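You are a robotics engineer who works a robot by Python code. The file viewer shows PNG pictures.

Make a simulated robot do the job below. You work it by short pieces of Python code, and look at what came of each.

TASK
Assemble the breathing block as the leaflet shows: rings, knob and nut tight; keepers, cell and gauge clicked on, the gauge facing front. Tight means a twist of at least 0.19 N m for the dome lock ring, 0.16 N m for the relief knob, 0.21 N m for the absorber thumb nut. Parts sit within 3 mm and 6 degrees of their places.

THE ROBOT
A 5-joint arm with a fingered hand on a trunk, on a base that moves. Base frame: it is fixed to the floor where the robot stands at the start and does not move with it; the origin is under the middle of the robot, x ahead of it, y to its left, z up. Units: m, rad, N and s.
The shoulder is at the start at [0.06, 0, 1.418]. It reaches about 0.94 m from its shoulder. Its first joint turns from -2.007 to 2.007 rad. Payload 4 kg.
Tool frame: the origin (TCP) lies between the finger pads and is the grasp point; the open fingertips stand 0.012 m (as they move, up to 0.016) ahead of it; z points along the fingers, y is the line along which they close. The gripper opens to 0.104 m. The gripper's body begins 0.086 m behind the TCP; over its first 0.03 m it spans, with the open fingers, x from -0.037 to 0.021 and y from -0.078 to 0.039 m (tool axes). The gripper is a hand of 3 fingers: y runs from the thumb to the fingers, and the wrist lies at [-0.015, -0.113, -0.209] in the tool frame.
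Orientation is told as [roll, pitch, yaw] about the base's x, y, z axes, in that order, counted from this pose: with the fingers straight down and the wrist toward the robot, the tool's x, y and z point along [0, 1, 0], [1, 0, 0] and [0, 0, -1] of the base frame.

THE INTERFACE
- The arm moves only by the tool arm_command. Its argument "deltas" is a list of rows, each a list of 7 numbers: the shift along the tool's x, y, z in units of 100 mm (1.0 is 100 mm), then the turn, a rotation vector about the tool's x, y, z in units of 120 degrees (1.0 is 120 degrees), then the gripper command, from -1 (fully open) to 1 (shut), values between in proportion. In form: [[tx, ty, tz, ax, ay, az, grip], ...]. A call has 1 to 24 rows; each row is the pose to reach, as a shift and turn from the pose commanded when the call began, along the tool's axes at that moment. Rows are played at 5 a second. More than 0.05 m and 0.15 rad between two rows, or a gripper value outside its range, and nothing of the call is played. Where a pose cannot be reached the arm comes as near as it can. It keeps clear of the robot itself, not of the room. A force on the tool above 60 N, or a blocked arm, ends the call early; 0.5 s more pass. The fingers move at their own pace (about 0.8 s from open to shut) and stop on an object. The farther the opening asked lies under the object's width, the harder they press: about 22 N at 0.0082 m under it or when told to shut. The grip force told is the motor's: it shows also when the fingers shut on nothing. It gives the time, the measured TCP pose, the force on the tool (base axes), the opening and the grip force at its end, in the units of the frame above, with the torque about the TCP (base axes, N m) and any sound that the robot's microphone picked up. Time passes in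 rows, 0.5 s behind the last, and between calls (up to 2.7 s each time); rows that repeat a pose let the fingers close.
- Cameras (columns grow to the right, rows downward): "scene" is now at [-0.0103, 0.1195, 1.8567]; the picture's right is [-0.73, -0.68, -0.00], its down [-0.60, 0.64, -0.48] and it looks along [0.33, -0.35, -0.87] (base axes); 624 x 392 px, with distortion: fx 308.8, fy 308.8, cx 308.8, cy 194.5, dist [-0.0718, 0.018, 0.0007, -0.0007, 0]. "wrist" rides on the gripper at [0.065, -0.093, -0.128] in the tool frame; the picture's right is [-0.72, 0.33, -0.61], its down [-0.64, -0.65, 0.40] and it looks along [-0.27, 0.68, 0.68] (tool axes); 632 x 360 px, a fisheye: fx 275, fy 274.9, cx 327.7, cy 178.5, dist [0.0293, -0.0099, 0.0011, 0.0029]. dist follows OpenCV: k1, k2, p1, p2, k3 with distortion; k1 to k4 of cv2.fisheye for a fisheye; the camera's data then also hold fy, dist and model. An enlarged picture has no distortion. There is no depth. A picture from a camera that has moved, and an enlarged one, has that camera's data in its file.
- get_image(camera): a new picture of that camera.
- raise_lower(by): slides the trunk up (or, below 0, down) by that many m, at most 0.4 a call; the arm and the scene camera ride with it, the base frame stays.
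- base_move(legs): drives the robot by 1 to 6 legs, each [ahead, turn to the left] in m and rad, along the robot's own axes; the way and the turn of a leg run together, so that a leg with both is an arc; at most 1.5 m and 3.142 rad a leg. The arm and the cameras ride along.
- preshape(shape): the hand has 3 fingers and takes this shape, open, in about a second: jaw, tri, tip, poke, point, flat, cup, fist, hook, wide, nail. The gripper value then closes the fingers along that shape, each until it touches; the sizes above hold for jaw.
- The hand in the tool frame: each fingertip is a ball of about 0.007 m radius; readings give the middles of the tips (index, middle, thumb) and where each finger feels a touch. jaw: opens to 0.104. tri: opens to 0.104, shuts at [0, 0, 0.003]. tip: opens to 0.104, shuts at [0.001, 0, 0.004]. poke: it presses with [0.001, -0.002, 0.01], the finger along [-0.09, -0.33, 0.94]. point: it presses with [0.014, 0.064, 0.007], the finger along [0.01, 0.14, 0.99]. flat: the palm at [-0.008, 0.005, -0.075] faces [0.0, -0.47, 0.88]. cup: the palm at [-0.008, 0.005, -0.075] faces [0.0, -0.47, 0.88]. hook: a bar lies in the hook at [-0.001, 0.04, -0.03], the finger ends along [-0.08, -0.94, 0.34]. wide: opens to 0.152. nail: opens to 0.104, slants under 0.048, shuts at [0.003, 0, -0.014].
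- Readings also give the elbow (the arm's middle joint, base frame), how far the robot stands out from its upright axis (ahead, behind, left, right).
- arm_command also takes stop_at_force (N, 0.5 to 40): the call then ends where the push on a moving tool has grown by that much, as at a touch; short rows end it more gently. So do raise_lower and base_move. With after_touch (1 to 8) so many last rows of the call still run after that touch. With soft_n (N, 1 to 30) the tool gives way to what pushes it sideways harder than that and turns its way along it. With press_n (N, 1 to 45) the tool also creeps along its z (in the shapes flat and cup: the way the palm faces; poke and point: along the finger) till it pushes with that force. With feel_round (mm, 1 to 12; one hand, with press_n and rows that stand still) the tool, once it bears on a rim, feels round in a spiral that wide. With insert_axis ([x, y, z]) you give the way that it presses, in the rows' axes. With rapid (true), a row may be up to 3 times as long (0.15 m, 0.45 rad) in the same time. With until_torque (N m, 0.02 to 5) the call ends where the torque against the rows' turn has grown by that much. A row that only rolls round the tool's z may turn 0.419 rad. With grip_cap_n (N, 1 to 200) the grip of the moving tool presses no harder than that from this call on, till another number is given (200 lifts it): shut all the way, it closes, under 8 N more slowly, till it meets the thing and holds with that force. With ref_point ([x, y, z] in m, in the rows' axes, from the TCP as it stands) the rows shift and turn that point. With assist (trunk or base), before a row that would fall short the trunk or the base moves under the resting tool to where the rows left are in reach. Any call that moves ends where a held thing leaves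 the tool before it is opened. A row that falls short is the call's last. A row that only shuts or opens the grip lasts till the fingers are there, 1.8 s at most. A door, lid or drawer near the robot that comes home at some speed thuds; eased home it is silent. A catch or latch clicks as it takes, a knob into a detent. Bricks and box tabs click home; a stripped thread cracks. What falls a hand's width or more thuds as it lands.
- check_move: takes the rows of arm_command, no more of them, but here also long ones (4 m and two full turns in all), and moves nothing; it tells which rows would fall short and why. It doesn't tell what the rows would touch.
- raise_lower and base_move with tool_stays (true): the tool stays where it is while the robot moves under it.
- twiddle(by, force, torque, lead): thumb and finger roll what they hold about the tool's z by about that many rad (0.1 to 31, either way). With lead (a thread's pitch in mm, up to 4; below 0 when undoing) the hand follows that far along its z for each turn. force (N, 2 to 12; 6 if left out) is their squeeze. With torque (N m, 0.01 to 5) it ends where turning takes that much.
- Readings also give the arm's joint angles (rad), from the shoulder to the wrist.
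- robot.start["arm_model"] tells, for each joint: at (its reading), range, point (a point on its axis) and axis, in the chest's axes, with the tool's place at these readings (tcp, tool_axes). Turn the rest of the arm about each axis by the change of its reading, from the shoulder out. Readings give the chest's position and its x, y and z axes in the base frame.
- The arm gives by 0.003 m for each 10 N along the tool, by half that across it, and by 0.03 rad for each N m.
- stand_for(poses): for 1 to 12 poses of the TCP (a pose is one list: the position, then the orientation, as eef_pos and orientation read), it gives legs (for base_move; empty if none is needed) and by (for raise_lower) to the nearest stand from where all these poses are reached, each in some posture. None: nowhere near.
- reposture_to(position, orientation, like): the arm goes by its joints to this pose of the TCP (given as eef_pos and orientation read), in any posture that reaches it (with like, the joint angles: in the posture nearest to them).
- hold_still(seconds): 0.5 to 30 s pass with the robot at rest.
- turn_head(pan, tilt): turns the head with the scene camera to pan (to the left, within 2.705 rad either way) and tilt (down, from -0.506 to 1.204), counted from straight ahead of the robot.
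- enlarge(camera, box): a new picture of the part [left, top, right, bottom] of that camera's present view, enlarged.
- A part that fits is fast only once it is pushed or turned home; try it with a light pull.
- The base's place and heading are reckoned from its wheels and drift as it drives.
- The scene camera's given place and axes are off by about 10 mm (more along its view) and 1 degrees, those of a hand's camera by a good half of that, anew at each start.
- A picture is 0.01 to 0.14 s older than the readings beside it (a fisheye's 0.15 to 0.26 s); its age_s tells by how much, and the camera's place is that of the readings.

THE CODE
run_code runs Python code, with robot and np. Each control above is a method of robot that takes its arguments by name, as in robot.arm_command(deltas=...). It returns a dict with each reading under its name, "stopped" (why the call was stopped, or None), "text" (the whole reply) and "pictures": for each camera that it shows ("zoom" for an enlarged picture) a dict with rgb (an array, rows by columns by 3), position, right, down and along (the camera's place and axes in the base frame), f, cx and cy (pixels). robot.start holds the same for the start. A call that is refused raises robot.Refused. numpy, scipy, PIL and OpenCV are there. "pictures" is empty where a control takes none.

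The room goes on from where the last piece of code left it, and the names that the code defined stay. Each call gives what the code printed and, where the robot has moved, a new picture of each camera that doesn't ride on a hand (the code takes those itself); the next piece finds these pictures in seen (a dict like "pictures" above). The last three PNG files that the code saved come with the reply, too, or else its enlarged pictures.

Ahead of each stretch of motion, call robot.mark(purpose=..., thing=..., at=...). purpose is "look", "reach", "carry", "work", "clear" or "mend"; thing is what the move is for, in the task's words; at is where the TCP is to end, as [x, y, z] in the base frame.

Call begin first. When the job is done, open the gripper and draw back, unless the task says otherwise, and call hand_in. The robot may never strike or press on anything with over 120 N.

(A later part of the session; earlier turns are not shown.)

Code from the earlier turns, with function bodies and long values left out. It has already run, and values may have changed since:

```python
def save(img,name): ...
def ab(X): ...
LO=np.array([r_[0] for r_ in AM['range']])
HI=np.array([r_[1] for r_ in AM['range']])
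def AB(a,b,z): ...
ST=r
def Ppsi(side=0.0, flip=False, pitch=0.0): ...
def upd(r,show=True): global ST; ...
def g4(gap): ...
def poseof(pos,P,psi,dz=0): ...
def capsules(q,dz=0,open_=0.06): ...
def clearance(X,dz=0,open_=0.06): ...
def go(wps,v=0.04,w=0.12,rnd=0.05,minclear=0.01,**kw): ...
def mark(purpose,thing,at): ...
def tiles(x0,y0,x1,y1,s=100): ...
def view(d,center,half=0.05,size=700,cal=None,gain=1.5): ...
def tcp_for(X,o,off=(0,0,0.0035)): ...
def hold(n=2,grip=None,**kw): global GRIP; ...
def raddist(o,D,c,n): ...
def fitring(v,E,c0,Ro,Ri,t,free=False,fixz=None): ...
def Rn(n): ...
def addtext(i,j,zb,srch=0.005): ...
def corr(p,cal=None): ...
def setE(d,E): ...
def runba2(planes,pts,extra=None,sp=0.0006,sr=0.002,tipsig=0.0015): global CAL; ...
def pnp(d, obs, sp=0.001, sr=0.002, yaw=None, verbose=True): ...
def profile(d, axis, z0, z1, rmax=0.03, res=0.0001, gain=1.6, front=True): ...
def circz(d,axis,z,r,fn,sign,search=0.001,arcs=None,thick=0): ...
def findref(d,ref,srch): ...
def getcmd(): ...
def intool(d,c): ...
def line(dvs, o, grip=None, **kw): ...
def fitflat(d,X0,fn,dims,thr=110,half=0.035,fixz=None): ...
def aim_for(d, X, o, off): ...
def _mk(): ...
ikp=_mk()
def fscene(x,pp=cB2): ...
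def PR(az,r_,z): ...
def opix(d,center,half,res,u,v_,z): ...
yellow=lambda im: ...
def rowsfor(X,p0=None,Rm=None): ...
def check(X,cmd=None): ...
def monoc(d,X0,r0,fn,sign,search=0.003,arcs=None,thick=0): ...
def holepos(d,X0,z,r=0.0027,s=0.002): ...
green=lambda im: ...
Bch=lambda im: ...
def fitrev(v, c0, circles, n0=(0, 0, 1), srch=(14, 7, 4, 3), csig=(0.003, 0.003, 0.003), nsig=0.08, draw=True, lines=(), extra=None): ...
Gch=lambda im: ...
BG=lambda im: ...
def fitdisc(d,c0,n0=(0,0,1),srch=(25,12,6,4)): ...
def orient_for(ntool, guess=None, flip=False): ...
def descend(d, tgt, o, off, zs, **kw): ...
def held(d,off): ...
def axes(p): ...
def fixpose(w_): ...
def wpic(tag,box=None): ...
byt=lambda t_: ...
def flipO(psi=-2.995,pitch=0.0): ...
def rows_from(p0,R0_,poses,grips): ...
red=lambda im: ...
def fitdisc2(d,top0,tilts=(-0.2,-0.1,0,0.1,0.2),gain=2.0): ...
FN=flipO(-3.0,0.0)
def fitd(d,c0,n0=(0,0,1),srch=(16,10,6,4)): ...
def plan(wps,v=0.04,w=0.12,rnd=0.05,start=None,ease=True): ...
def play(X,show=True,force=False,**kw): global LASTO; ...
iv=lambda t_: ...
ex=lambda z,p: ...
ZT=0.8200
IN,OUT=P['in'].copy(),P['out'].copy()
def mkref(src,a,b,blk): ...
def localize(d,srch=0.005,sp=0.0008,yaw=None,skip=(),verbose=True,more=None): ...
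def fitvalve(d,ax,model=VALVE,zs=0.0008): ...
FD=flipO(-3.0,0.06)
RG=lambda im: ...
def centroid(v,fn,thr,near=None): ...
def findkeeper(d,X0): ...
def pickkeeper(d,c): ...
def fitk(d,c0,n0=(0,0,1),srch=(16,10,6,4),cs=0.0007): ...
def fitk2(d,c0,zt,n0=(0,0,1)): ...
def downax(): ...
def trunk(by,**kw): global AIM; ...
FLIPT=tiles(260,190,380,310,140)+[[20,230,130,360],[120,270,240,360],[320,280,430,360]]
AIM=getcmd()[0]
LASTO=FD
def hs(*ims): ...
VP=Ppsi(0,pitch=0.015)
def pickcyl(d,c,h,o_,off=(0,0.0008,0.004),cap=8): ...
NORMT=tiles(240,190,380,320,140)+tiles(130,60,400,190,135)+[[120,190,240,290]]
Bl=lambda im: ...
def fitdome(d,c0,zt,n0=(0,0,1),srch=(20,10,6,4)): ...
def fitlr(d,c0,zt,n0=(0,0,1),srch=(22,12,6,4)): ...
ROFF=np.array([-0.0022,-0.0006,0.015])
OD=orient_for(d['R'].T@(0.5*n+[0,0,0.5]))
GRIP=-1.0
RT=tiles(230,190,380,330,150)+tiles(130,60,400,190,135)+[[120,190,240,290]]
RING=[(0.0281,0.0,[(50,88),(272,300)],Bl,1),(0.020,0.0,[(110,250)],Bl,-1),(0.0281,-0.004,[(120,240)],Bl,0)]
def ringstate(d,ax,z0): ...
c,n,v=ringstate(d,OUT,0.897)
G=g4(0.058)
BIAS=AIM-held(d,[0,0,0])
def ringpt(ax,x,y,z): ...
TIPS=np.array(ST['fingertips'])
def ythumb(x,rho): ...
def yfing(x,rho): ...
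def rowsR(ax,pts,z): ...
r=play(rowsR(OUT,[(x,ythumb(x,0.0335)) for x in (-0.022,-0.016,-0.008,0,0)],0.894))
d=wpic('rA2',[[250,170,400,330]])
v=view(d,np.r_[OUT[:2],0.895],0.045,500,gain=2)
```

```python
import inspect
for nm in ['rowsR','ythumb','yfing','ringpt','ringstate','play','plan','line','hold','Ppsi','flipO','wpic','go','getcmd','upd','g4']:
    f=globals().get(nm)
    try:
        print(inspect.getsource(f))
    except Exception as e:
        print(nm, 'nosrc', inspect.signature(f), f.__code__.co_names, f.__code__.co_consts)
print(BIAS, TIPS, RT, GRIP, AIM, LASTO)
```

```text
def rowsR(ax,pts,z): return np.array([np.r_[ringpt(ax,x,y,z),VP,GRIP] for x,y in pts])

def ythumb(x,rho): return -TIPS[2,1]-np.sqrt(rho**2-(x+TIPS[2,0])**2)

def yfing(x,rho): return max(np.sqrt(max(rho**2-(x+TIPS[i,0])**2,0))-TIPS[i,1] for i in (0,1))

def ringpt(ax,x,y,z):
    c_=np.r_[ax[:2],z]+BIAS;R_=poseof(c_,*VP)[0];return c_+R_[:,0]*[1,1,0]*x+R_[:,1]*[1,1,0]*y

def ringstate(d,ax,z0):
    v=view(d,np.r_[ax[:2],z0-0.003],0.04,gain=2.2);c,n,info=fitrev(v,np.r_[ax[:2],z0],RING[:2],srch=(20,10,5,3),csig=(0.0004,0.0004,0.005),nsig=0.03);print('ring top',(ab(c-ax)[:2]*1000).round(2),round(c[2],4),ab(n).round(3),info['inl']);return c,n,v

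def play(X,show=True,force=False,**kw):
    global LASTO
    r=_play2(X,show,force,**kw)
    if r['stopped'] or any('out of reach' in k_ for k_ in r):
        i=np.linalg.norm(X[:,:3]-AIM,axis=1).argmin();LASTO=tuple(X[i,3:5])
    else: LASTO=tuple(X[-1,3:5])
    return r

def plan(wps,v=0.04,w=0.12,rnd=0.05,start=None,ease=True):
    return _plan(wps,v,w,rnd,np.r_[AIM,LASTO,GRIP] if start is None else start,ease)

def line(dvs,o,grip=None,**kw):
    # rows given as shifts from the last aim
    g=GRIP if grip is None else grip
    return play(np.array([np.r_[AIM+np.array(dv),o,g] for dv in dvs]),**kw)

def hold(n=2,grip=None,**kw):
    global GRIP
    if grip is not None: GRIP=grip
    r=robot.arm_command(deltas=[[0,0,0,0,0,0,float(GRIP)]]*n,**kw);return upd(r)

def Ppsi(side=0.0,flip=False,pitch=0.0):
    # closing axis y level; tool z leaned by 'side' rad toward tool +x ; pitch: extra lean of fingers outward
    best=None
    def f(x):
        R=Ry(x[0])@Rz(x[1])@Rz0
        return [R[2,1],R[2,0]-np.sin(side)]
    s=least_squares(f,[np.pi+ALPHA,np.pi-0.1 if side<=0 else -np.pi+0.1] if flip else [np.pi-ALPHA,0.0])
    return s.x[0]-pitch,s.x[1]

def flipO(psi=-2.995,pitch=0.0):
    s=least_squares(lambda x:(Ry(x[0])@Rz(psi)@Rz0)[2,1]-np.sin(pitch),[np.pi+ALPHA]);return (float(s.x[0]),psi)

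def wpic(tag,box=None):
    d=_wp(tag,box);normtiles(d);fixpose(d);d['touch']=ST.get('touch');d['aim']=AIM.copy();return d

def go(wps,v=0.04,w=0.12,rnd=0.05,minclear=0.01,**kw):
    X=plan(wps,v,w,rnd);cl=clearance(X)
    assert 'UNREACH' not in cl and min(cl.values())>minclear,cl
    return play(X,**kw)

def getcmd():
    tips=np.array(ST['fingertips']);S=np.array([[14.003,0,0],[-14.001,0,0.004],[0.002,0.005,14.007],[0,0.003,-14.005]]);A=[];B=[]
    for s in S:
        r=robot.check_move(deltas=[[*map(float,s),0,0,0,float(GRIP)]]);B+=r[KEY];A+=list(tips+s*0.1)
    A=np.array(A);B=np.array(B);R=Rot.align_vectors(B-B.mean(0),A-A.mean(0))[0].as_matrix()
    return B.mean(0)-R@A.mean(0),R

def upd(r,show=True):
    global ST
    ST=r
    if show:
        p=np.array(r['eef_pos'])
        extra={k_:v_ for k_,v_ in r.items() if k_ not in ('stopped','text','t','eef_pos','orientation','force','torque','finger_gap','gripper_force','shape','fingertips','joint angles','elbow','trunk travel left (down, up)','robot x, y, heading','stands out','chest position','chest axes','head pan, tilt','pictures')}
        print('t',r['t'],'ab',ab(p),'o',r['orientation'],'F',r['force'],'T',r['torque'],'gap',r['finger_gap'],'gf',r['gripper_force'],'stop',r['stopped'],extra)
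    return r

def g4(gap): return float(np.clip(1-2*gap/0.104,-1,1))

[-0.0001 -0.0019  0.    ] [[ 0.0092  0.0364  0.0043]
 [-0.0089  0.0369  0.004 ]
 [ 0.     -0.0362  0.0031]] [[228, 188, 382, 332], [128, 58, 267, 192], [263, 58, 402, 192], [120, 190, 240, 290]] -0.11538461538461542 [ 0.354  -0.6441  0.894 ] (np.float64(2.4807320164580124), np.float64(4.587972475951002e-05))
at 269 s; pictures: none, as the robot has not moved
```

```python
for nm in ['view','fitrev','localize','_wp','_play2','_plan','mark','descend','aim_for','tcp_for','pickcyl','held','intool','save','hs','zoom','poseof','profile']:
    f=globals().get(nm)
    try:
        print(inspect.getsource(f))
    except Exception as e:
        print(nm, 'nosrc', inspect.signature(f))
print(RING)
d=wpic('rA10',RT)
print(d.keys())
import PIL.Image as Image
Image.fromarray(d['rgb']).save('w.png')
v=view(d,np.r_[OUT[:2],0.893],0.045,gain=2.2)
print(type(v), v.keys() if hasattr(v,'keys') else '')
Image.fromarray(v['rgb']).save('v.png')
```

```text
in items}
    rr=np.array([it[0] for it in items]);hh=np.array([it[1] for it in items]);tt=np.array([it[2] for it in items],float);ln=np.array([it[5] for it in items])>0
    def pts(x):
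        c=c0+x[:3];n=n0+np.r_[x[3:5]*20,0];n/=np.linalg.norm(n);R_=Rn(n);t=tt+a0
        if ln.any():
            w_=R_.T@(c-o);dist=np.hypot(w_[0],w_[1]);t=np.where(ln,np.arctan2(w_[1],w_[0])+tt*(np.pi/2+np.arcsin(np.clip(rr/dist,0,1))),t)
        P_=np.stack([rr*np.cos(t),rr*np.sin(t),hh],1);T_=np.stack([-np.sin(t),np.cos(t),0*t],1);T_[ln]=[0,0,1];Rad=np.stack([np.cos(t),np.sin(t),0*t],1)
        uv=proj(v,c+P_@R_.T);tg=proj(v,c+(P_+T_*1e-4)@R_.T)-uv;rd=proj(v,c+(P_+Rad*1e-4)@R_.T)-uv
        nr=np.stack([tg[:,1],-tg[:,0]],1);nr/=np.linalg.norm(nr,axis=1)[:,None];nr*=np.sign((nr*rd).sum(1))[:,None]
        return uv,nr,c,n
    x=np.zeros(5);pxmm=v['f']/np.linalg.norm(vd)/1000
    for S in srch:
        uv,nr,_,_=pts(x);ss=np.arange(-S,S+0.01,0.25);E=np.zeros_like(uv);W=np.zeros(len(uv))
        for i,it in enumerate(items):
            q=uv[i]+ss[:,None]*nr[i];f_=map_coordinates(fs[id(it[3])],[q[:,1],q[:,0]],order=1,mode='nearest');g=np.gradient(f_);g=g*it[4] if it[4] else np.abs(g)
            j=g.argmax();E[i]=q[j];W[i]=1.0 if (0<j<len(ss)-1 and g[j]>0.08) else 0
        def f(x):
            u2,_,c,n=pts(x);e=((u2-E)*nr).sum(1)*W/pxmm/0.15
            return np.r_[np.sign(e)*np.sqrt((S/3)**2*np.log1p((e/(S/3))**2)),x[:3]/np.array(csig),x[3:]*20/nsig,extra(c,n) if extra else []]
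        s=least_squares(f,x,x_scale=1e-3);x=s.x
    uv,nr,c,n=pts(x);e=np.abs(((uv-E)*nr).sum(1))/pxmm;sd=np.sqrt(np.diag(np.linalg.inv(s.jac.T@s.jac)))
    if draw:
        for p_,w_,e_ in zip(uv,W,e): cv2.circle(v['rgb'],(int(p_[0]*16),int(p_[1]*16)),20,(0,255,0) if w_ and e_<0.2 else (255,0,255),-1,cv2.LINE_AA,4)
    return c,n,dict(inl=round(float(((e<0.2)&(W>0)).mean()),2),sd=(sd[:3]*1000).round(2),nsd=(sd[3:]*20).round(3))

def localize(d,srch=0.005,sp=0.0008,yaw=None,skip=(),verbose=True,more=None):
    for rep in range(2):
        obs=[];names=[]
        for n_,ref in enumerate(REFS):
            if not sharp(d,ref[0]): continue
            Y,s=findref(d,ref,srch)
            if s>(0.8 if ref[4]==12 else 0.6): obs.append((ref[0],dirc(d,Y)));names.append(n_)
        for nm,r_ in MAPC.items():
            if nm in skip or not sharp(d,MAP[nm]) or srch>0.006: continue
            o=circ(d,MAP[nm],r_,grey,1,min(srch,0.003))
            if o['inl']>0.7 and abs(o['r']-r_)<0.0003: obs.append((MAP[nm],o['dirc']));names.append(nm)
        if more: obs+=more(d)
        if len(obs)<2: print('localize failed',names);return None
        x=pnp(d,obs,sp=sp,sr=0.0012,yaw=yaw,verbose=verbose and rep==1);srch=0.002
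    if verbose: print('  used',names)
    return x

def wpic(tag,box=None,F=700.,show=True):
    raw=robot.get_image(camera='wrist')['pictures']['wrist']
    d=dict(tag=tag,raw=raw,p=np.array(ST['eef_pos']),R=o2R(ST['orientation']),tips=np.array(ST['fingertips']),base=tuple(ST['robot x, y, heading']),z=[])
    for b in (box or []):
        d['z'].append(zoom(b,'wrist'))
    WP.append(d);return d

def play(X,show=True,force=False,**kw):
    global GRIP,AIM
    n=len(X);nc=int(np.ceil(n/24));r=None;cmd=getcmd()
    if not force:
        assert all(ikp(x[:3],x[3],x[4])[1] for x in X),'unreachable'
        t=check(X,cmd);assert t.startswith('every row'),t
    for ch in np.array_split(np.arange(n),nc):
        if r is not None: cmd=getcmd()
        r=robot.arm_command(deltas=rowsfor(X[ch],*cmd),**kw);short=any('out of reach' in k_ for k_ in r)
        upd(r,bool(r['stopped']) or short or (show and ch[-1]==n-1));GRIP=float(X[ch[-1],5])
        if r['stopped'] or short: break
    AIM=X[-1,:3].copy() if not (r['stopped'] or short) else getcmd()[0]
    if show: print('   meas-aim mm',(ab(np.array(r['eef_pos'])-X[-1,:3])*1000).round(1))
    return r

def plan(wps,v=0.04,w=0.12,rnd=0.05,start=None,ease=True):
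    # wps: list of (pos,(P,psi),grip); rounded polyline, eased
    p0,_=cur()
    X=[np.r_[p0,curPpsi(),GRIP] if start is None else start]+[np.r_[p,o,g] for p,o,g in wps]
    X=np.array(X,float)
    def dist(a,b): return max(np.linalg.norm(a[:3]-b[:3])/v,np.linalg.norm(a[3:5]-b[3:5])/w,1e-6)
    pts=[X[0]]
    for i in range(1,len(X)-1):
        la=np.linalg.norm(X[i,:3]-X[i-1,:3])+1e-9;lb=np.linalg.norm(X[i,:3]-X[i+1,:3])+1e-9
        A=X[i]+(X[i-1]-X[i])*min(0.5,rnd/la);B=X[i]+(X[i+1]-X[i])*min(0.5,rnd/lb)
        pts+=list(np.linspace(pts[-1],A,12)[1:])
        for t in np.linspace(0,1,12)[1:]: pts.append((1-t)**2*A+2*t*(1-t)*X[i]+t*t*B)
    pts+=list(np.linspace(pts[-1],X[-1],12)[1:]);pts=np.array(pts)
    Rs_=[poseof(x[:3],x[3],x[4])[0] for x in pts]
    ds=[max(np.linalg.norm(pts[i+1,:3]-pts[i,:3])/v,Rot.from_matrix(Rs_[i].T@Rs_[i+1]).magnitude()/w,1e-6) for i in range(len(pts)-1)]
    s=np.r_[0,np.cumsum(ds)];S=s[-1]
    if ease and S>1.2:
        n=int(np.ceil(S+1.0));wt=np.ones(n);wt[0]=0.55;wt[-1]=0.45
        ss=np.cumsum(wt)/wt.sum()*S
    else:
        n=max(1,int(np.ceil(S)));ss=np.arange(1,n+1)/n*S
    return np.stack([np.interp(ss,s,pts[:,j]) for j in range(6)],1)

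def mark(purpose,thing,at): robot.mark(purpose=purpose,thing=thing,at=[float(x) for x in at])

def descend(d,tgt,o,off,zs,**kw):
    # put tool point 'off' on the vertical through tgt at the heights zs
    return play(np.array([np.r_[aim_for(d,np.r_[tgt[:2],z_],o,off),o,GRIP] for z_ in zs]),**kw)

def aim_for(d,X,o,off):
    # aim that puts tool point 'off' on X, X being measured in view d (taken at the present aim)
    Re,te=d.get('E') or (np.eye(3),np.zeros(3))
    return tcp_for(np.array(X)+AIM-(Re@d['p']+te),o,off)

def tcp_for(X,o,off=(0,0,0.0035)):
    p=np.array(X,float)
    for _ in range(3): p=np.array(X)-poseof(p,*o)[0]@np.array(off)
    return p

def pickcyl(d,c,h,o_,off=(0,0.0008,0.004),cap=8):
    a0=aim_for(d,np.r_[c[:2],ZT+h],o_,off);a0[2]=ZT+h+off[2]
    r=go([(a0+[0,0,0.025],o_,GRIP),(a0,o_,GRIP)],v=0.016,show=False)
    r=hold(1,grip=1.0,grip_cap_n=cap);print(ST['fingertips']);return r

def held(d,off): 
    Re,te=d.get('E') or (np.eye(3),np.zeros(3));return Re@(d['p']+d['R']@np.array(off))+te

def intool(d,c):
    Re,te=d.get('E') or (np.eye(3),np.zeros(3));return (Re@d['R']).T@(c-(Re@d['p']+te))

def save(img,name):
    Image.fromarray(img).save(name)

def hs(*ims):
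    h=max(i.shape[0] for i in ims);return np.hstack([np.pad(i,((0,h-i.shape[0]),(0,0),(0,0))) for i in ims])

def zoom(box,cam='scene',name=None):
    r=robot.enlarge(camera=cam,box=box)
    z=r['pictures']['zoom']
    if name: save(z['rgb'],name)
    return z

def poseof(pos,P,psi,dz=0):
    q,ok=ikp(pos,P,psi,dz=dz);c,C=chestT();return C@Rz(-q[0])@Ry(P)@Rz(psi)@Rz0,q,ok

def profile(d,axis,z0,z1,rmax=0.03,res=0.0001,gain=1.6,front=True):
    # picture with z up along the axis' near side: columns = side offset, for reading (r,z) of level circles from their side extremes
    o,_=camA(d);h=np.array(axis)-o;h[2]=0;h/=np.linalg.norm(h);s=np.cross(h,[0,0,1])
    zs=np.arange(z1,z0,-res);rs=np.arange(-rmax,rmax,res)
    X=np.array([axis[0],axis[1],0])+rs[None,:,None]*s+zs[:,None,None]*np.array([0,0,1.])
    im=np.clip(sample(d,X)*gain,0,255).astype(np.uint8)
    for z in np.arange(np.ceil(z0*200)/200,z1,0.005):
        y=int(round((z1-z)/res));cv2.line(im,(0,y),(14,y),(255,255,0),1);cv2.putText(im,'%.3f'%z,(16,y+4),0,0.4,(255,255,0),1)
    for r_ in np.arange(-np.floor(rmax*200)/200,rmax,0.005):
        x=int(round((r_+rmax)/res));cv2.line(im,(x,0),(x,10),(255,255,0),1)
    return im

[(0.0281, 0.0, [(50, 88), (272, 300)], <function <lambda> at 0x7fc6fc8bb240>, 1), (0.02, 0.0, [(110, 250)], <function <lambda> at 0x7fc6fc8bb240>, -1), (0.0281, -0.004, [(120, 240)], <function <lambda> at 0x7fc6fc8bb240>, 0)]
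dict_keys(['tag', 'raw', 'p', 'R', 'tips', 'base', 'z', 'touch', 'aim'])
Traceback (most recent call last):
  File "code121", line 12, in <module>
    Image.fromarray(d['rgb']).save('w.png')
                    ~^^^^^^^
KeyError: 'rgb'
at 269 s; pictures: 1456_zoom.png, 1457_zoom.png, 1458_zoom.png
```

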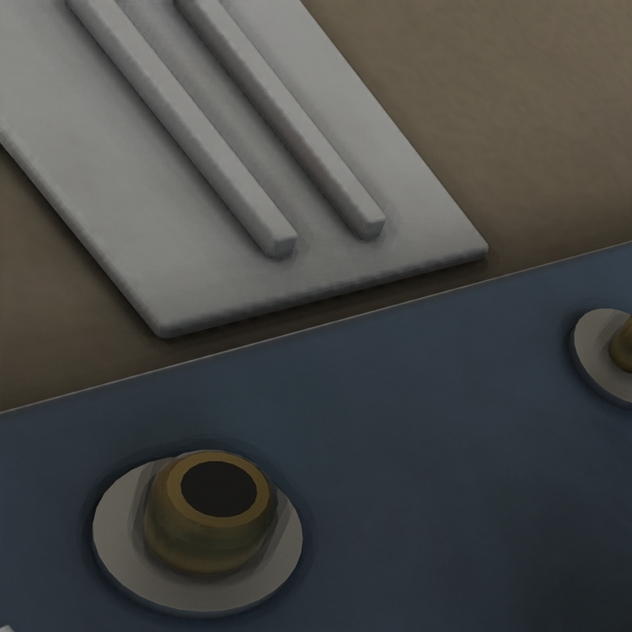

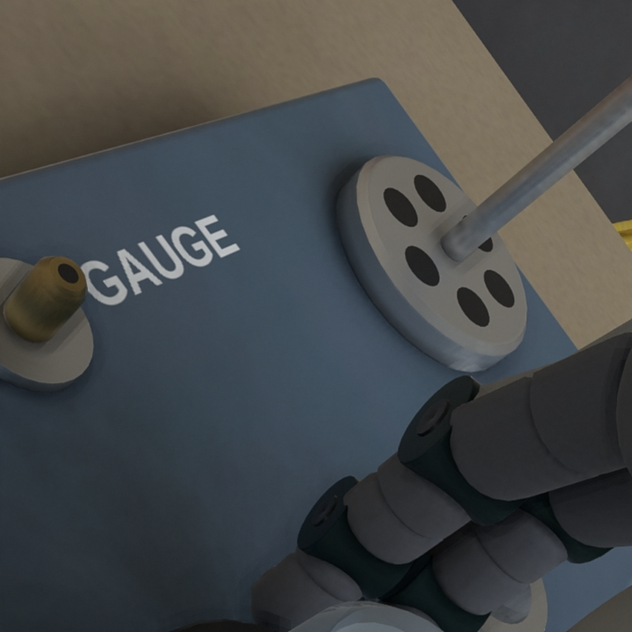

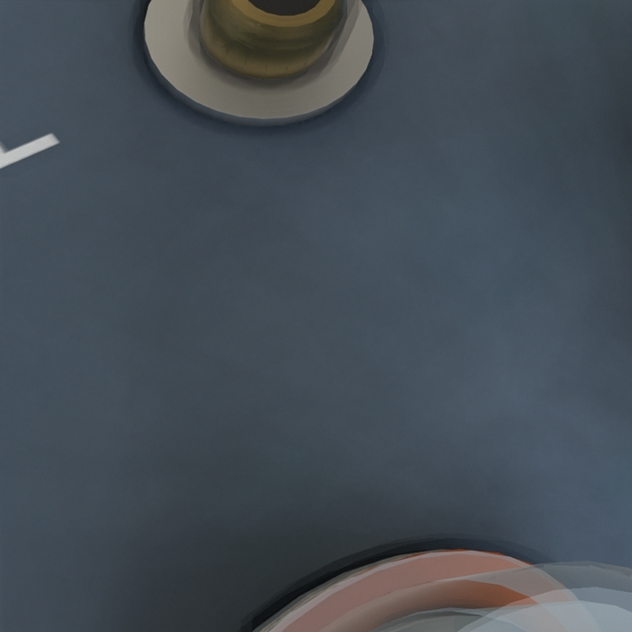

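```python
save(d['raw']['rgb'],'w.png')
x=localize(d,skip=('in','out'))
c,n,v=ringstate(d,OUT,0.8985)
save(v['rgb'],'v.png')
print(ST['text'])
```

```text
pnp rA10 n 13 rot [ 1.9  0.5 -0.3] shift ab [-1.16  1.56 -1.49] res med/max 0.06 0.37
  used [4, 5, 12, 13, 14, 15, 17, 'o2port', 'ah0', 'ah1', 'ah2', 'ah3', 'ah4']
ring top [0.08 0.94] 0.8994 [ 0.02  -0.002  1.   ] 0.9
t: 269.3
eef_pos: [0.3531, -0.6448, 0.8949]
orientation: [0.0, -0.015, -1.445]
force: [-0.8, 0.5, 1.1]
torque: [0.02, -0.01, 0.04]
finger_gap: 0.0599
gripper_force: 0.0
shape: tri
fingertips: [[0.0092, 0.0364, 0.0043], [-0.0089, 0.0369, 0.004], [0.0009, -0.0387, 0.0024]]
touch: [-, -, [0.0003, -0.0309, 0.0037]]
joint angles: [1.23, 1.093, 0.0, 2.122, 0.0, -0.735, 0.0]
elbow: [0.3219, -0.5222, 1.4571]
joints allow a turn about the tool's z of: [0.0, 0.0]
trunk travel left (down, up): [-0.849, 0.141]
robot x, y, heading: [0.2229, -0.191, -0.216]
stands out: [0.286, 0.286, 0.326, 0.485]
chest position: [0.2237, -0.1912, 1.3343]
chest axes: [[0.977, -0.2133, 0.0001], [0.2133, 0.977, 0.0], [-0.0001, 0.0001, 1.0]]
head pan, tilt: [-0.45, 1.1]
at 269 s; pictures: w.png, v.png
```

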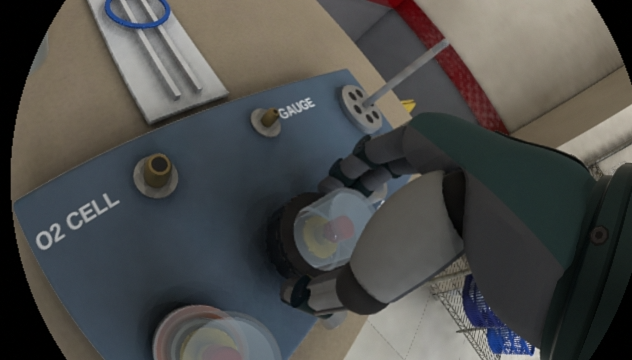

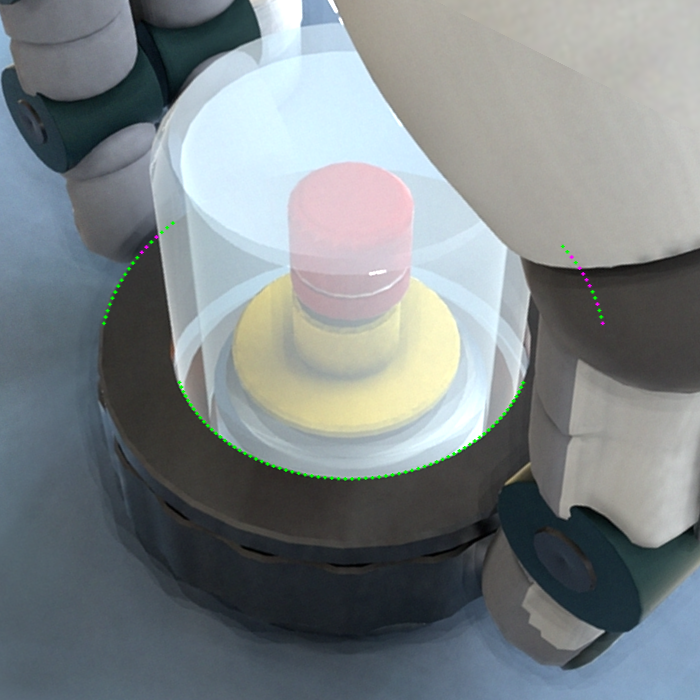

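```python
mark('work','dome lock ring (OUT)',ringpt(OUT,0,0,0.894))
def loopR(x0=-0.026,x1=0.026,n=6,rt=0.0325,rf=0.032,start=None):
    th=lambda x:np.arcsin(x/0.033)
    xs=0.033*np.sin(np.linspace(th(x0),th(x1),n+1))
    p=[(x,ythumb(x,rt)) for x in xs]
    q=[(x,yfing(x,rf)) for x in xs[::-1]]
    return p,q
p,q=loopR()
print(np.round(np.array(p)*1000,1).tolist());print(np.round(np.array(q)*1000,1).tolist())
```

```text
[[-26.0, 16.7], [-18.8, 9.7], [-9.8, 5.2], [0.0, 3.7], [9.8, 5.2], [18.8, 9.7], [26.0, 16.7]]
[[26.0, -9.9], [18.8, -6.5], [9.8, -4.9], [0.0, -5.8], [-9.8, -4.4], [-18.8, -5.9], [-26.0, -9.2]]
at 269 s; pictures: none, as the robot has not moved
```

```python
def loopR(x0=-0.021,x1=0.026,rt=0.0325,rf=0.0315,f0=0.026,f1=-0.024,n=4):
    th=lambda x:np.arcsin(x/0.033)
    xs=0.033*np.sin(np.linspace(th(x0),th(x1),n+1))
    p=[(x,ythumb(x,rt)) for x in xs]
    xs=np.linspace(f0,f1,n+1)
    q=[(x,yfing(x,rf)) for x in xs]
    return p,q
p,q=loopR()
pts=[(0.009,ythumb(0.009,0.0325)),(0.0185,ythumb(0.0185,0.0325)),p[-1],(0.029,0.003)]+q
r=play(rowsR(OUT,pts,0.894));print(ST['fingertips'],ST.get('touch'))
d=wpic('rA11',RT);x=localize(d,skip=('in','out'));c,n,v=ringstate(d,OUT,0.8985);save(v['rgb'],'v.png')
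```

```text
t 271.7 ab [ 0.4378 -0.5682  0.8949] o [-0.003, -0.018, -1.497] F [-0.1, -0.9, 0.3] T [0.02, 0.03, 0.03] gap 0.0583 gf 0.0 stop None {'touch': [[0.013, 0.0316, 0.0046], None, None], "joints allow a turn about the tool's z of": [0.0, 0.0]}
   meas-aim mm [ 0.5 -1.3  0.9]
[[0.0082, 0.0362, 0.0042], [-0.0078, 0.0363, 0.0042], [-0.0001, -0.037, 0.0028]] [[0.013, 0.0316, 0.0046], None, None]
pnp rA11 n 13 rot [ 0.5 -2.7 -0.8] shift ab [-0.22  2.89  1.11] res med/max 0.06 0.45
  used [3, 4, 5, 7, 8, 12, 13, 'o2port', 'ah0', 'ah1', 'ah2', 'ah3', 'ah4']
ring top [0.   0.55] 0.898 [-0.002 -0.01   1.   ] 0.99
at 272 s; pictures: scene, v.png
```

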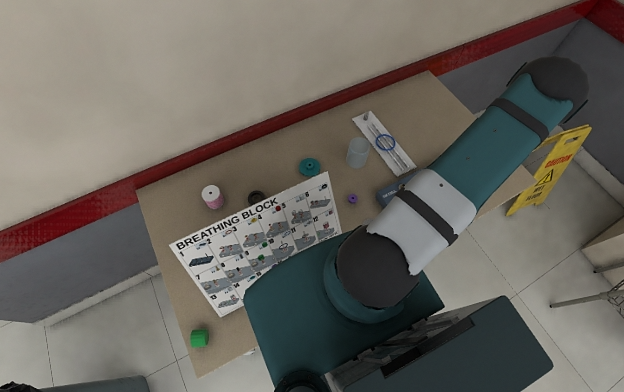

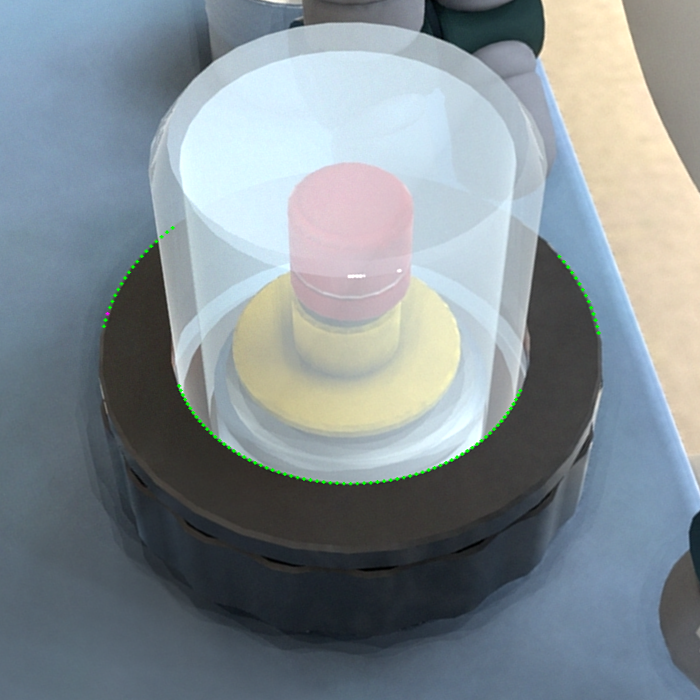

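```python
p,q=loopR()
lp=[(-0.0265,0.002)]+p+[(0.029,0.003)]+q
r=play(rowsR(OUT,lp+lp,0.8935));print(ST['fingertips'],ST.get('touch'))
d=wpic('rA12',RT);x=localize(d,skip=('in','out'));c,n,v=ringstate(d,OUT,0.897);save(v['rgb'],'v.png')
```

```text
t 277.0 ab [ 0.4388 -0.5658  0.8928] o [-0.001, -0.016, -1.495] F [0.4, -0.3, 0.4] T [-0.01, -0.01, -0.05] gap 0.0587 gf 0.0 stop None {'touch': [[0.0123, 0.0325, 0.0037], None, None], "joints allow a turn about the tool's z of": [0.0, 0.0]}
   meas-aim mm [ 1.6  1.1 -0.7]
[[0.0089, 0.0388, 0.0041], [-0.0089, 0.0364, 0.0035], [-0.0001, -0.037, 0.0028]] [[0.0123, 0.0325, 0.0037], None, None]
pnp rA12 n 12 rot [ 0.9 -2.1  1.2] shift ab [ 1.82  0.81 -0.83] res med/max 0.06 0.31
  used [3, 4, 5, 8, 12, 13, 'o2port', 'ah0', 'ah1', 'ah2', 'ah3', 'ah4']
ring top [-0.05  0.65] 0.8967 [-0.002 -0.008  1.   ] 0.99
at 277 s; pictures: scene, v.png
```

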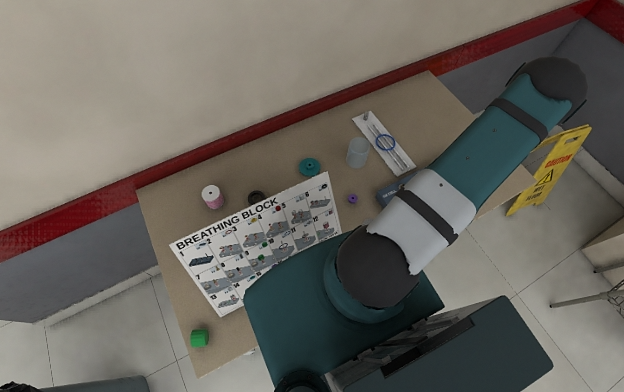

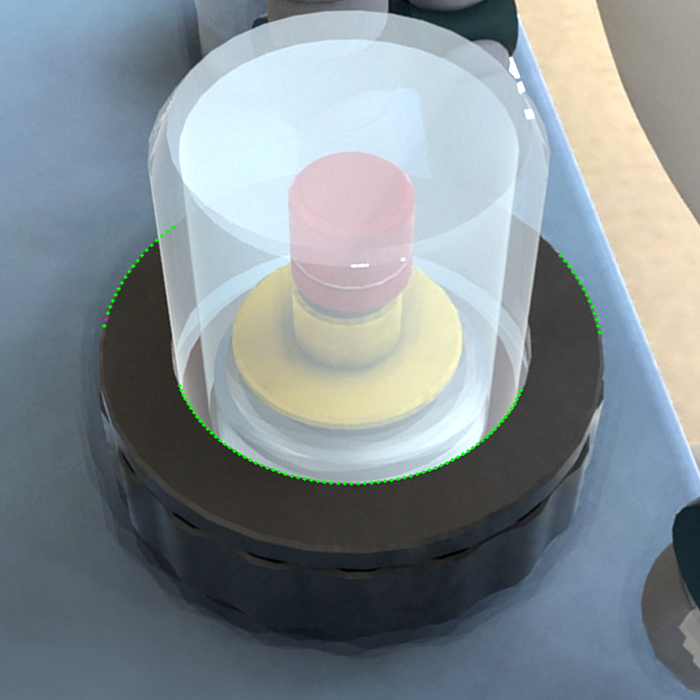

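```python
p,q=loopR(rt=0.030,rf=0.029)
lp=[(-0.0275,0.002)]+p+[(0.030,0.001)]+q
r=play(rowsR(OUT,lp+lp,0.8925));print(ST['fingertips'],ST.get('touch'))
d=wpic('rA13',RT);x=localize(d,skip=('in','out'));c,n,v=ringstate(d,OUT,0.895);save(v['rgb'],'v.png')
```

```text
t 282.3 ab [ 0.4368 -0.5662  0.8919] o [0.0, -0.02, -1.498] F [0.2, -2.0, 0.4] T [0.01, 0.0, -0.01] gap 0.0589 gf 0.0 stop None {'touch': [[0.0118, 0.0324, 0.0036], None, None], "joints allow a turn about the tool's z of": [0.0, 0.0]}
   meas-aim mm [ 0.4 -2.  -0.6]
[[0.0089, 0.0388, 0.0041], [-0.0089, 0.0364, 0.0035], [-0.0001, -0.037, 0.0028]] [[0.0118, 0.0324, 0.0036], None, None]
pnp rA13 n 12 rot [ 0.8 -2.5  1.8] shift ab [ 2.    1.25 -0.51] res med/max 0.07 0.54
  used [4, 5, 7, 8, 12, 13, 'o2port', 'ah0', 'ah1', 'ah2', 'ah3', 'ah4']
ring top [0.18 0.47] 0.8944 [-0.001 -0.007  1.   ] 0.98
at 282 s; pictures: scene, v.png
```

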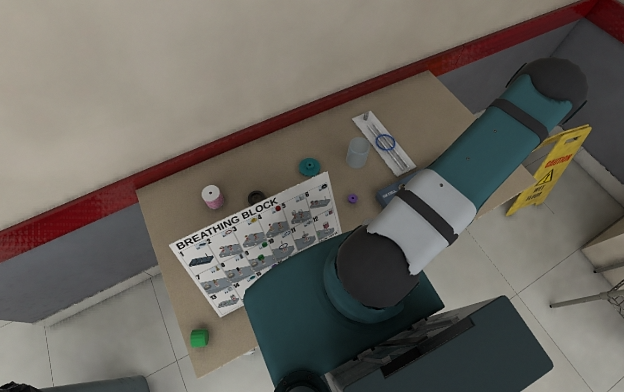

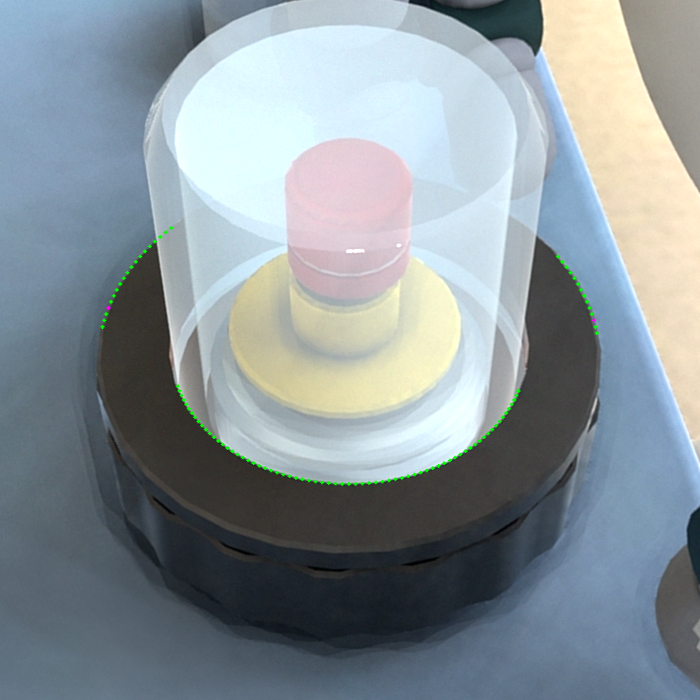

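```python
X=np.vstack([rowsR(OUT,lp,z_) for z_ in (0.891,0.890,0.889)])
r=play(X);print(ST['fingertips'],ST.get('touch'))
d=wpic('rA14',RT);x=localize(d,skip=('in','out'));c,n,v=ringstate(d,OUT,0.891);save(v['rgb'],'v.png')
```

```text
t 290.9 ab [ 0.4368 -0.564   0.8906] o [0.001, -0.021, -1.497] F [0.1, -2.6, 0.2] T [0.01, 0.03, -0.03] gap 0.0608 gf 0.0 stop None {'touch': [[0.0108, 0.0343, 0.0036], None, None], "joints allow a turn about the tool's z of": [0.0, 0.0]}
   meas-aim mm [0.4 0.  1.6]
[[0.0078, 0.0388, 0.0048], [-0.0089, 0.0358, 0.0032], [-0.0007, -0.037, 0.0031]] [[0.0108, 0.0343, 0.0036], None, None]
pnp rA14 n 12 rot [ 0.7 -1.7  3.3] shift ab [ 2.62  1.85 -1.41] res med/max 0.04 0.5
  used [4, 5, 7, 8, 12, 13, 'o2port', 'ah0', 'ah1', 'ah2', 'ah3', 'ah4']
ring top [0.16 0.6 ] 0.8928 [-0.002 -0.008  1.   ] 1.0
at 291 s; pictures: scene, v.png
```

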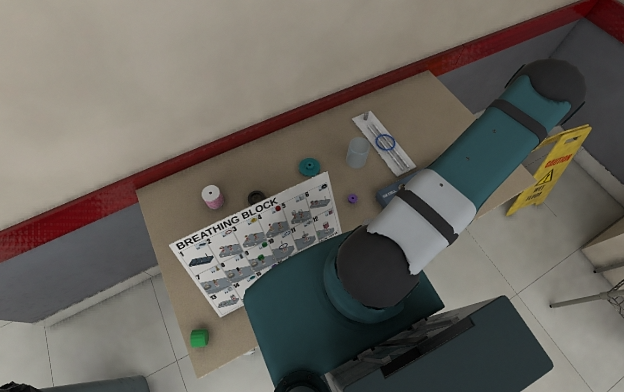

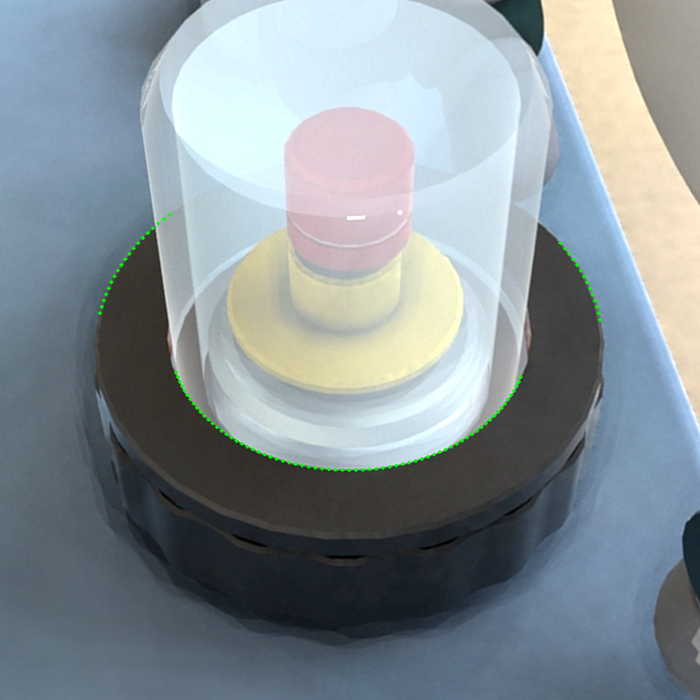

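```python
def yawof(pos,o):
    R_=poseof(pos,*o)[0];return np.arctan2(R_[1,1],R_[0,1])
c0=np.r_[OUT[:2],0.885]+BIAS
for s in (-0.35,-0.25,-0.15,0,0.15,0.25,0.35):
    o=Ppsi(s,pitch=0.015);p_=tcp_for(c0,o,(0,0,0.004));print(s,np.round(o,3),round(yawof(p_,o),3),poseof(p_,*o)[0][:,2].round(3))
```

```text
-0.35 [ 2.404 -0.545] -0.97 [-0.281 -0.207 -0.937]
-0.25 [ 2.441 -0.401] -1.093 [-0.218 -0.128 -0.968]
-0.15 [ 2.466 -0.246] -1.229 [-0.139 -0.064 -0.988]
0 [2.481 0.   ] -1.446 [ 0.002 -0.014 -1.   ]
0.15 [2.466 0.246] -1.662 [ 0.15  -0.028 -0.988]
0.25 [2.441 0.401] -1.794 [ 0.242 -0.069 -0.968]
0.35 [2.404 0.545] -1.913 [ 0.324 -0.129 -0.937]
at 291 s; pictures: none, as the robot has not moved
```

```python
def strokept(c,s,off=(0,0,0.004),pitch=0.015):
    o=Ppsi(s,pitch=pitch);return tcp_for(c,o,off),o
cR=np.r_[OUT[:2],0.8845]+BIAS+[0,0.0005,0]
p_,o_=strokept(cR,-0.28)
mark('work','dome lock ring (OUT)',p_)
r=go([(ringpt(OUT,-0.016,0.0,0.889),VP,g4(0.068)),(p_,o_,g4(0.068))],v=0.015,w=0.1,rnd=0.01,grip_cap_n=200)
print(ST['fingertips'],ST.get('touch'))
r=hold(3,grip=g4(0.047));print(ST['fingertips'],ST.get('touch'));print(r['text'])
save(d['raw']['rgb'][:8,:8],'v.png')
```

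```text
t 292.8 ab [ 0.4622 -0.5678  0.8886] o [-0.283, -0.015, -1.057] F [-0.8, -0.2, -0.3] T [-0.01, -0.03, 0.02] gap 0.0689 gf 0.0 stop None {"joints allow a turn about the tool's z of": [0.0, 0.0]}
   meas-aim mm [-1.3 -1.3  0.3]
[[0.0095, 0.0407, 0.0034], [-0.0089, 0.0412, 0.0045], [0.0006, -0.0401, 0.0036]] None
t 294.4 ab [ 0.4619 -0.5681  0.8882] o [-0.283, -0.015, -1.057] F [-0.4, 0.6, 0.1] T [-0.05, 0.01, -0.05] gap 0.0497 gf 6.8 stop None {'mean force': [-0.59, 0.26, 0.16], 'touch': [[0.0098, 0.0278, 0.0041], [-0.007, 0.0268, 0.0027], [0.0014, -0.0284, 0.0027]], "joints allow a turn about the tool's z of": [0.0, 0.0]}
[[0.0088, 0.0326, 0.0038], [-0.0086, 0.0317, 0.004], [0.0005, -0.0329, 0.0032]] [[0.0098, 0.0278, 0.0041], [-0.007, 0.0268, 0.0027], [0.0014, -0.0284, 0.0027]]
t: 294.4
eef_pos: [0.3528, -0.6416, 0.8882]
orientation: [-0.283, -0.015, -1.057]
force: [-0.4, 0.6, 0.1]
mean force: [-0.59, 0.26, 0.16]
torque: [-0.05, 0.01, -0.05]
finger_gap: 0.0497
gripper_force: 6.8
shape: tri
fingertips: [[0.0088, 0.0326, 0.0038], [-0.0086, 0.0317, 0.004], [0.0005, -0.0329, 0.0032]]
touch: [[0.0098, 0.0278, 0.0041], [-0.007, 0.0268, 0.0027], [0.0014, -0.0284, 0.0027]]
joint angles: [1.192, 1.124, 0.0, 2.135, 0.0, -0.827, -0.443]
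elbow: [0.3369, -0.5205, 1.4491]
joints allow a turn about the tool's z of: [0.0, 0.0]
trunk travel left (down, up): [-0.849, 0.141]
robot x, y, heading: [0.2229, -0.191, -0.216]
stands out: [0.286, 0.286, 0.326, 0.466]
chest position: [0.2248, -0.1905, 1.3356]
chest axes: [[0.977, -0.2134, 0.0], [0.2134, 0.977, 0.0002], [-0.0001, -0.0002, 1.0]]
head pan, tilt: [-0.45, 1.1]
at 294 s; pictures: scene, v.png
```

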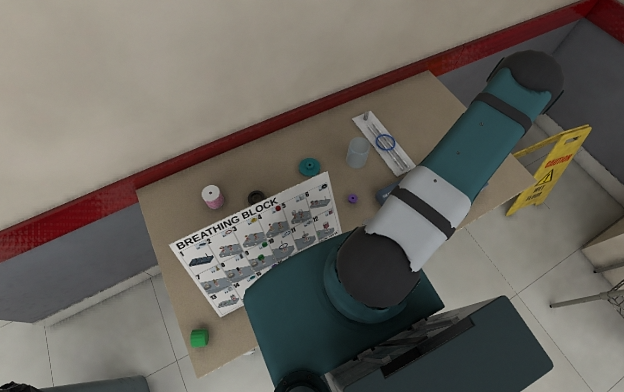

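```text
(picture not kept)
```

```python
r=robot.get_image(camera='wrist');print([k_ for k_ in r.keys()])
def stroke(c,s0,s1,ds=0.03,grip=None,**kw):
    global GRIP
    if grip is not None: GRIP=grip
    n=int(np.ceil(abs(s1-s0)/ds));X=[]
    for s in np.linspace(s0,s1,n+1)[1:]:
        p_,o_=strokept(c,s);X.append(np.r_[p_,o_,GRIP])
    r=play(np.array(X),**kw);print('   tips',ST['fingertips']);return r
hold(1,grip=1.0)
r=stroke(cR,-0.28,-0.16,until_torque=0.35)
save(d['raw']['rgb'][:8,:8],'v.png')
```

```text
['stopped', 'text', 'taken', 'pictures']
t 295.1 ab [ 0.4618 -0.5679  0.8882] o [-0.283, -0.017, -1.057] F [-0.8, -0.2, -0.2] T [-0.01, 0.01, -0.03] gap 0.0469 gf 22.3 stop None {'mean force': [-0.7, 0.29, 0.13], 'touch': [[0.0083, 0.0286, 0.0033], [-0.0068, 0.0279, 0.0034], [0.0007, -0.0276, 0.0023]], "joints allow a turn about the tool's z of": [0.0, 0.0]}
t 296.4 ab [ 0.4632 -0.5662  0.8884] o [-0.165, -0.012, -1.206] F [-4.9, 0.6, -0.4] T [-0.04, 0.07, 0.18] gap 0.0451 gf 21.4 stop None {'touch': [[0.0085, 0.0268, 0.0038], [-0.0069, 0.0268, 0.0029], [-0.0024, -0.0283, 0.0028]], "joints allow a turn about the tool's z of": [0.0, 0.0]}
   meas-aim mm [ 0.   0.7 -0. ]
   tips [[0.009, 0.0321, 0.0032], [-0.0092, 0.0314, 0.0029], [-0.0031, -0.0327, 0.0028]]
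at 296 s; pictures: scene, v.png
```

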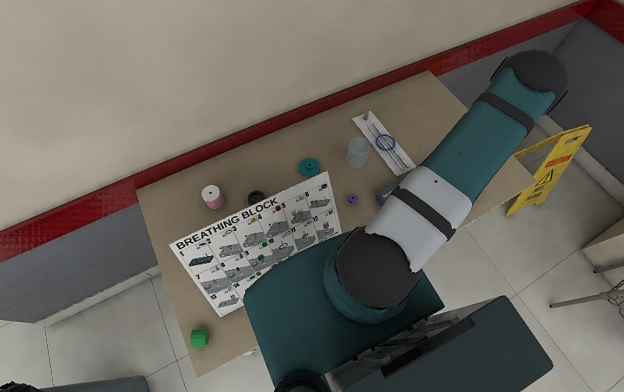

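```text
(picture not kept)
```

```python
r=stroke(cR,-0.16,-0.09,ds=0.025)
save(d['raw']['rgb'][:8,:8],'v.png')
```

```text
t 297.3 ab [ 0.4629 -0.5663  0.8887] o [-0.095, -0.015, -1.305] F [-4.3, -0.5, -0.7] T [-0.03, 0.11, 0.28] gap 0.0452 gf 21.7 stop None {'touch': [[0.0086, 0.0268, 0.0037], [-0.0066, 0.0274, 0.0028], [-0.0009, -0.0285, 0.003]], "joints allow a turn about the tool's z of": [0.0, 0.0]}
   meas-aim mm [-0.   0.8  0.2]
   tips [[0.009, 0.0321, 0.0032], [-0.0092, 0.0314, 0.0029], [-0.0017, -0.0317, 0.0028]]
at 297 s; pictures: scene, v.png
```

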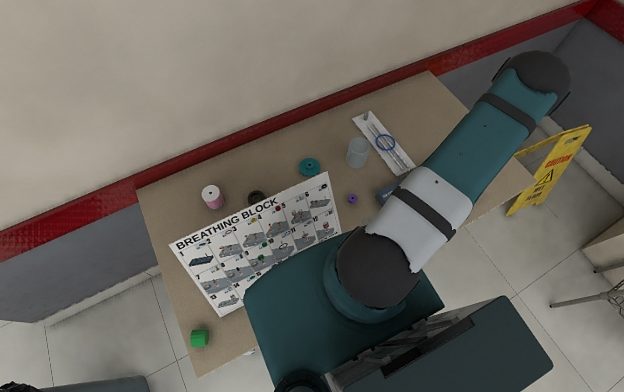

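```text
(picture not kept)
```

```python
def tq(n=3):
    T=[]
    for i in range(n):
        r=robot.hold_still(seconds=0.5);upd(r,False);T.append(r['torque'])
    print(T,np.mean(T,0).round(3),r.get('mean force'),r['force']);return np.mean(T,0)
tq(3)
save(d['raw']['rgb'][:8,:8],'v.png')
```

```text
[[-0.05, 0.09, 0.31], [-0.07, 0.12, 0.29], [-0.05, 0.14, 0.33]] [-0.057  0.117  0.31 ] [-5.44, -1.15, -0.5] [-5.4, -0.2, -0.7]
at 299 s; pictures: scene, v.png
```

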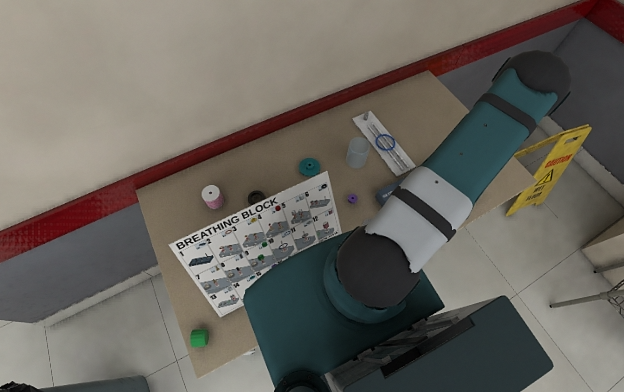

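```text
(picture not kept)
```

```python
print(FN,FD,FLIPT,NORMT)
print(LO,HI)
RB=AB(0.747,-0.069,ZT)
for nm,p_ in [('ringB',RB+[0,0,0.013]),('ringB up',RB+[0,0,0.08]),('pop',AB(0.687,0.072,0.84)),('IN',np.r_[IN[:2],0.889]),('INup',np.r_[IN[:2],0.96]),('rel',AB(0.4585,-0.653,0.9)),('spring',AB(0.882,-0.596,0.85))]:
    for o in (FN,VP):
        q,ok=ikp(p_,*o);print(nm,np.round(o,2),ok,np.round(q,2),clearance(np.array([np.r_[p_,o,0]]),open_=0.07))
```

```text
(3.792292244642372, -3.0) (3.8526772264830433, -3.0) [[258, 188, 382, 312], [20, 230, 130, 360], [120, 270, 240, 360], [320, 280, 430, 360]] [[238, 188, 382, 322], [128, 58, 267, 192], [263, 58, 402, 192], [120, 190, 240, 290]]
[-1.9548 -0.3142  0.      0.0349  0.     -2.0071 -3.002 ] [1.9548 2.7053 0.     2.5656 0.     2.0071 3.002 ]
ringB [ 3.79 -3.  ] True [-0.27  1.49  0.    1.11  0.    1.19 -3.  ] {'upper': 0.168, 'fore': 0.115, 'hand': 0.164, 'cam': 0.237, 'fing': 0.162, 'thumb': 0.225}
ringB [2.48 0.  ] True [-0.19  1.28  0.    2.    0.   -0.8   0.  ] {'upper': 0.227, 'fore': -0.029, 'hand': -0.006, 'cam': 0.036, 'fing': 0.201, 'thumb': 0.155}
ringB up [ 3.79 -3.  ] True [-0.27  1.31  0.    1.28  0.    1.21 -3.  ] {'upper': 0.222, 'fore': 0.153, 'hand': 0.131, 'cam': 0.214, 'fing': 0.13, 'thumb': 0.192}
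ringB up [2.48 0.  ] True [-0.19  1.08  0.    2.15  0.   -0.75  0.  ] {'upper': 0.271, 'fore': -0.024, 'hand': -0.019, 'cam': 0.004, 'fing': 0.168, 'thumb': 0.123}
pop [ 3.79 -3.  ] True [-0.62  1.46  0.    1.17  0.    1.17 -3.  ] {'upper': 0.179, 'fore': 0.064, 'hand': 0.101, 'cam': 0.177, 'fing': 0.11, 'thumb': 0.163}
pop [2.48 0.  ] True [-0.54  1.26  0.    2.04  0.   -0.82  0.  ] {'upper': 0.238, 'fore': -0.053, 'hand': -0.044, 'cam': -0.02, 'fing': 0.143, 'thumb': 0.103}
IN [ 3.79 -3.  ] True [ 1.06  1.2   0.    1.63  0.    0.96 -3.  ] {'upper': 0.298, 'fore': 0.268, 'hand': 0.203, 'cam': 0.33, 'fing': 0.157, 'thumb': 0.259}
IN [2.48 0.  ] True [ 1.15  1.14  0.    2.34  0.   -1.    0.  ] {'upper': 0.312, 'fore': 0.171, 'hand': 0.171, 'cam': 0.113, 'fing': 0.239, 'thumb': 0.163}
INup [ 3.79 -3.  ] True [ 1.06  1.02  0.    1.75  0.    1.03 -3.  ] {'upper': 0.315, 'fore': 0.287, 'hand': 0.213, 'cam': 0.342, 'fing': 0.17, 'thumb': 0.268}
INup [2.48 0.  ] True [ 1.15  0.89  0.    2.49  0.   -0.9   0.  ] {'upper': 0.316, 'fore': 0.2, 'hand': 0.195, 'cam': 0.134, 'fing': 0.25, 'thumb': 0.177}
rel [ 3.79 -3.  ] True [ 1.22  1.56  0.    0.68  0.    1.54 -3.  ] {'upper': 0.27, 'fore': 0.311, 'hand': 0.382, 'cam': 0.502, 'fing': 0.326, 'thumb': 0.439}
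rel [2.48 0.  ] True [ 1.29  1.11  0.    1.9   0.   -0.52  0.  ] {'upper': 0.316, 'fore': 0.296, 'hand': 0.301, 'cam': 0.282, 'fing': 0.415, 'thumb': 0.333}
spring [ 3.79 -3.  ] False [ 0.6   1.78  0.    0.21  0.    1.8  -3.  ] {'UNREACH': [0.882, -0.596, 0.85], 'upper': 0.106, 'fore': 0.12, 'hand': 0.258, 'cam': 0.362, 'fing': 0.235, 'thumb': 0.318}
spring [2.48 0.  ] True [0.65 1.58 0.   0.83 0.   0.07 0.  ] {'upper': 0.171, 'fore': 0.167, 'hand': 0.289, 'cam': 0.309, 'fing': 0.47, 'thumb': 0.421}
at 299 s; pictures: none, as the robot has not moved
```

```python
pA=AIM.copy();oA=LASTO
G0=GRIP;GRIP=g4(0.07)
wps=[(pA+[0,0,0.065],VP,GRIP),(PR(-60,0.46,1.02),(3.1,-1.4),GRIP),(PR(-35,0.46,1.02),(3.7,-2.8),GRIP),(PR(0,0.445,0.96),FN,GRIP),(RB+[0,0,0.06],FN,GRIP)]
X=plan(wps,v=0.045,w=0.135);print(len(X),clearance(X,open_=0.05),check(X))
GRIP=G0
def lowest(X):
    out=[]
    for x in X:
        q,ok=ikp(x[:3],x[3],x[4]);cs=capsules(q,0,0.04);out.append(min(min(a[2],b[2])-r_ for nm,(a,b,r_) in cs.items()))
    return np.round(out,3)
print(lowest(X))
print(np.round([ab(x[:3]) for x in X],3)[::2])
```

```text
38 {'upper': 0.208, 'fore': 0.142, 'hand': 0.092, 'cam': 0.182, 'fing': 0.083, 'thumb': 0.146} every row is in reach
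[0.893 0.924 0.934 0.94  0.944 0.948 0.951 0.954 0.956 0.959 0.962 0.964 0.967 0.969 0.972 0.974 0.976 0.977 0.977 0.978 0.98  0.981 0.983 0.985 0.987 0.989
 0.991 0.991 0.99  0.983 0.975 0.966 0.957 0.948 0.931 0.905 0.874 0.86 ]
[[ 0.463 -0.567  0.913]
 [ 0.475 -0.564  0.957]
 [ 0.488 -0.561  0.973]
 [ 0.5   -0.559  0.984]
 [ 0.512 -0.556  0.993]
 [ 0.525 -0.551  1.002]
 [ 0.539 -0.545  1.01 ]
 [ 0.554 -0.536  1.016]
 [ 0.571 -0.524  1.019]
 [ 0.591 -0.506  1.02 ]
 [ 0.611 -0.488  1.02 ]
 [ 0.631 -0.469  1.02 ]
 [ 0.652 -0.45   1.02 ]
 [ 0.673 -0.428  1.019]
 [ 0.695 -0.392  1.014]
 [ 0.717 -0.314  0.997]
 [ 0.739 -0.231  0.978]
 [ 0.756 -0.149  0.952]
 [ 0.749 -0.083  0.894]]
at 299 s; pictures: scene
```

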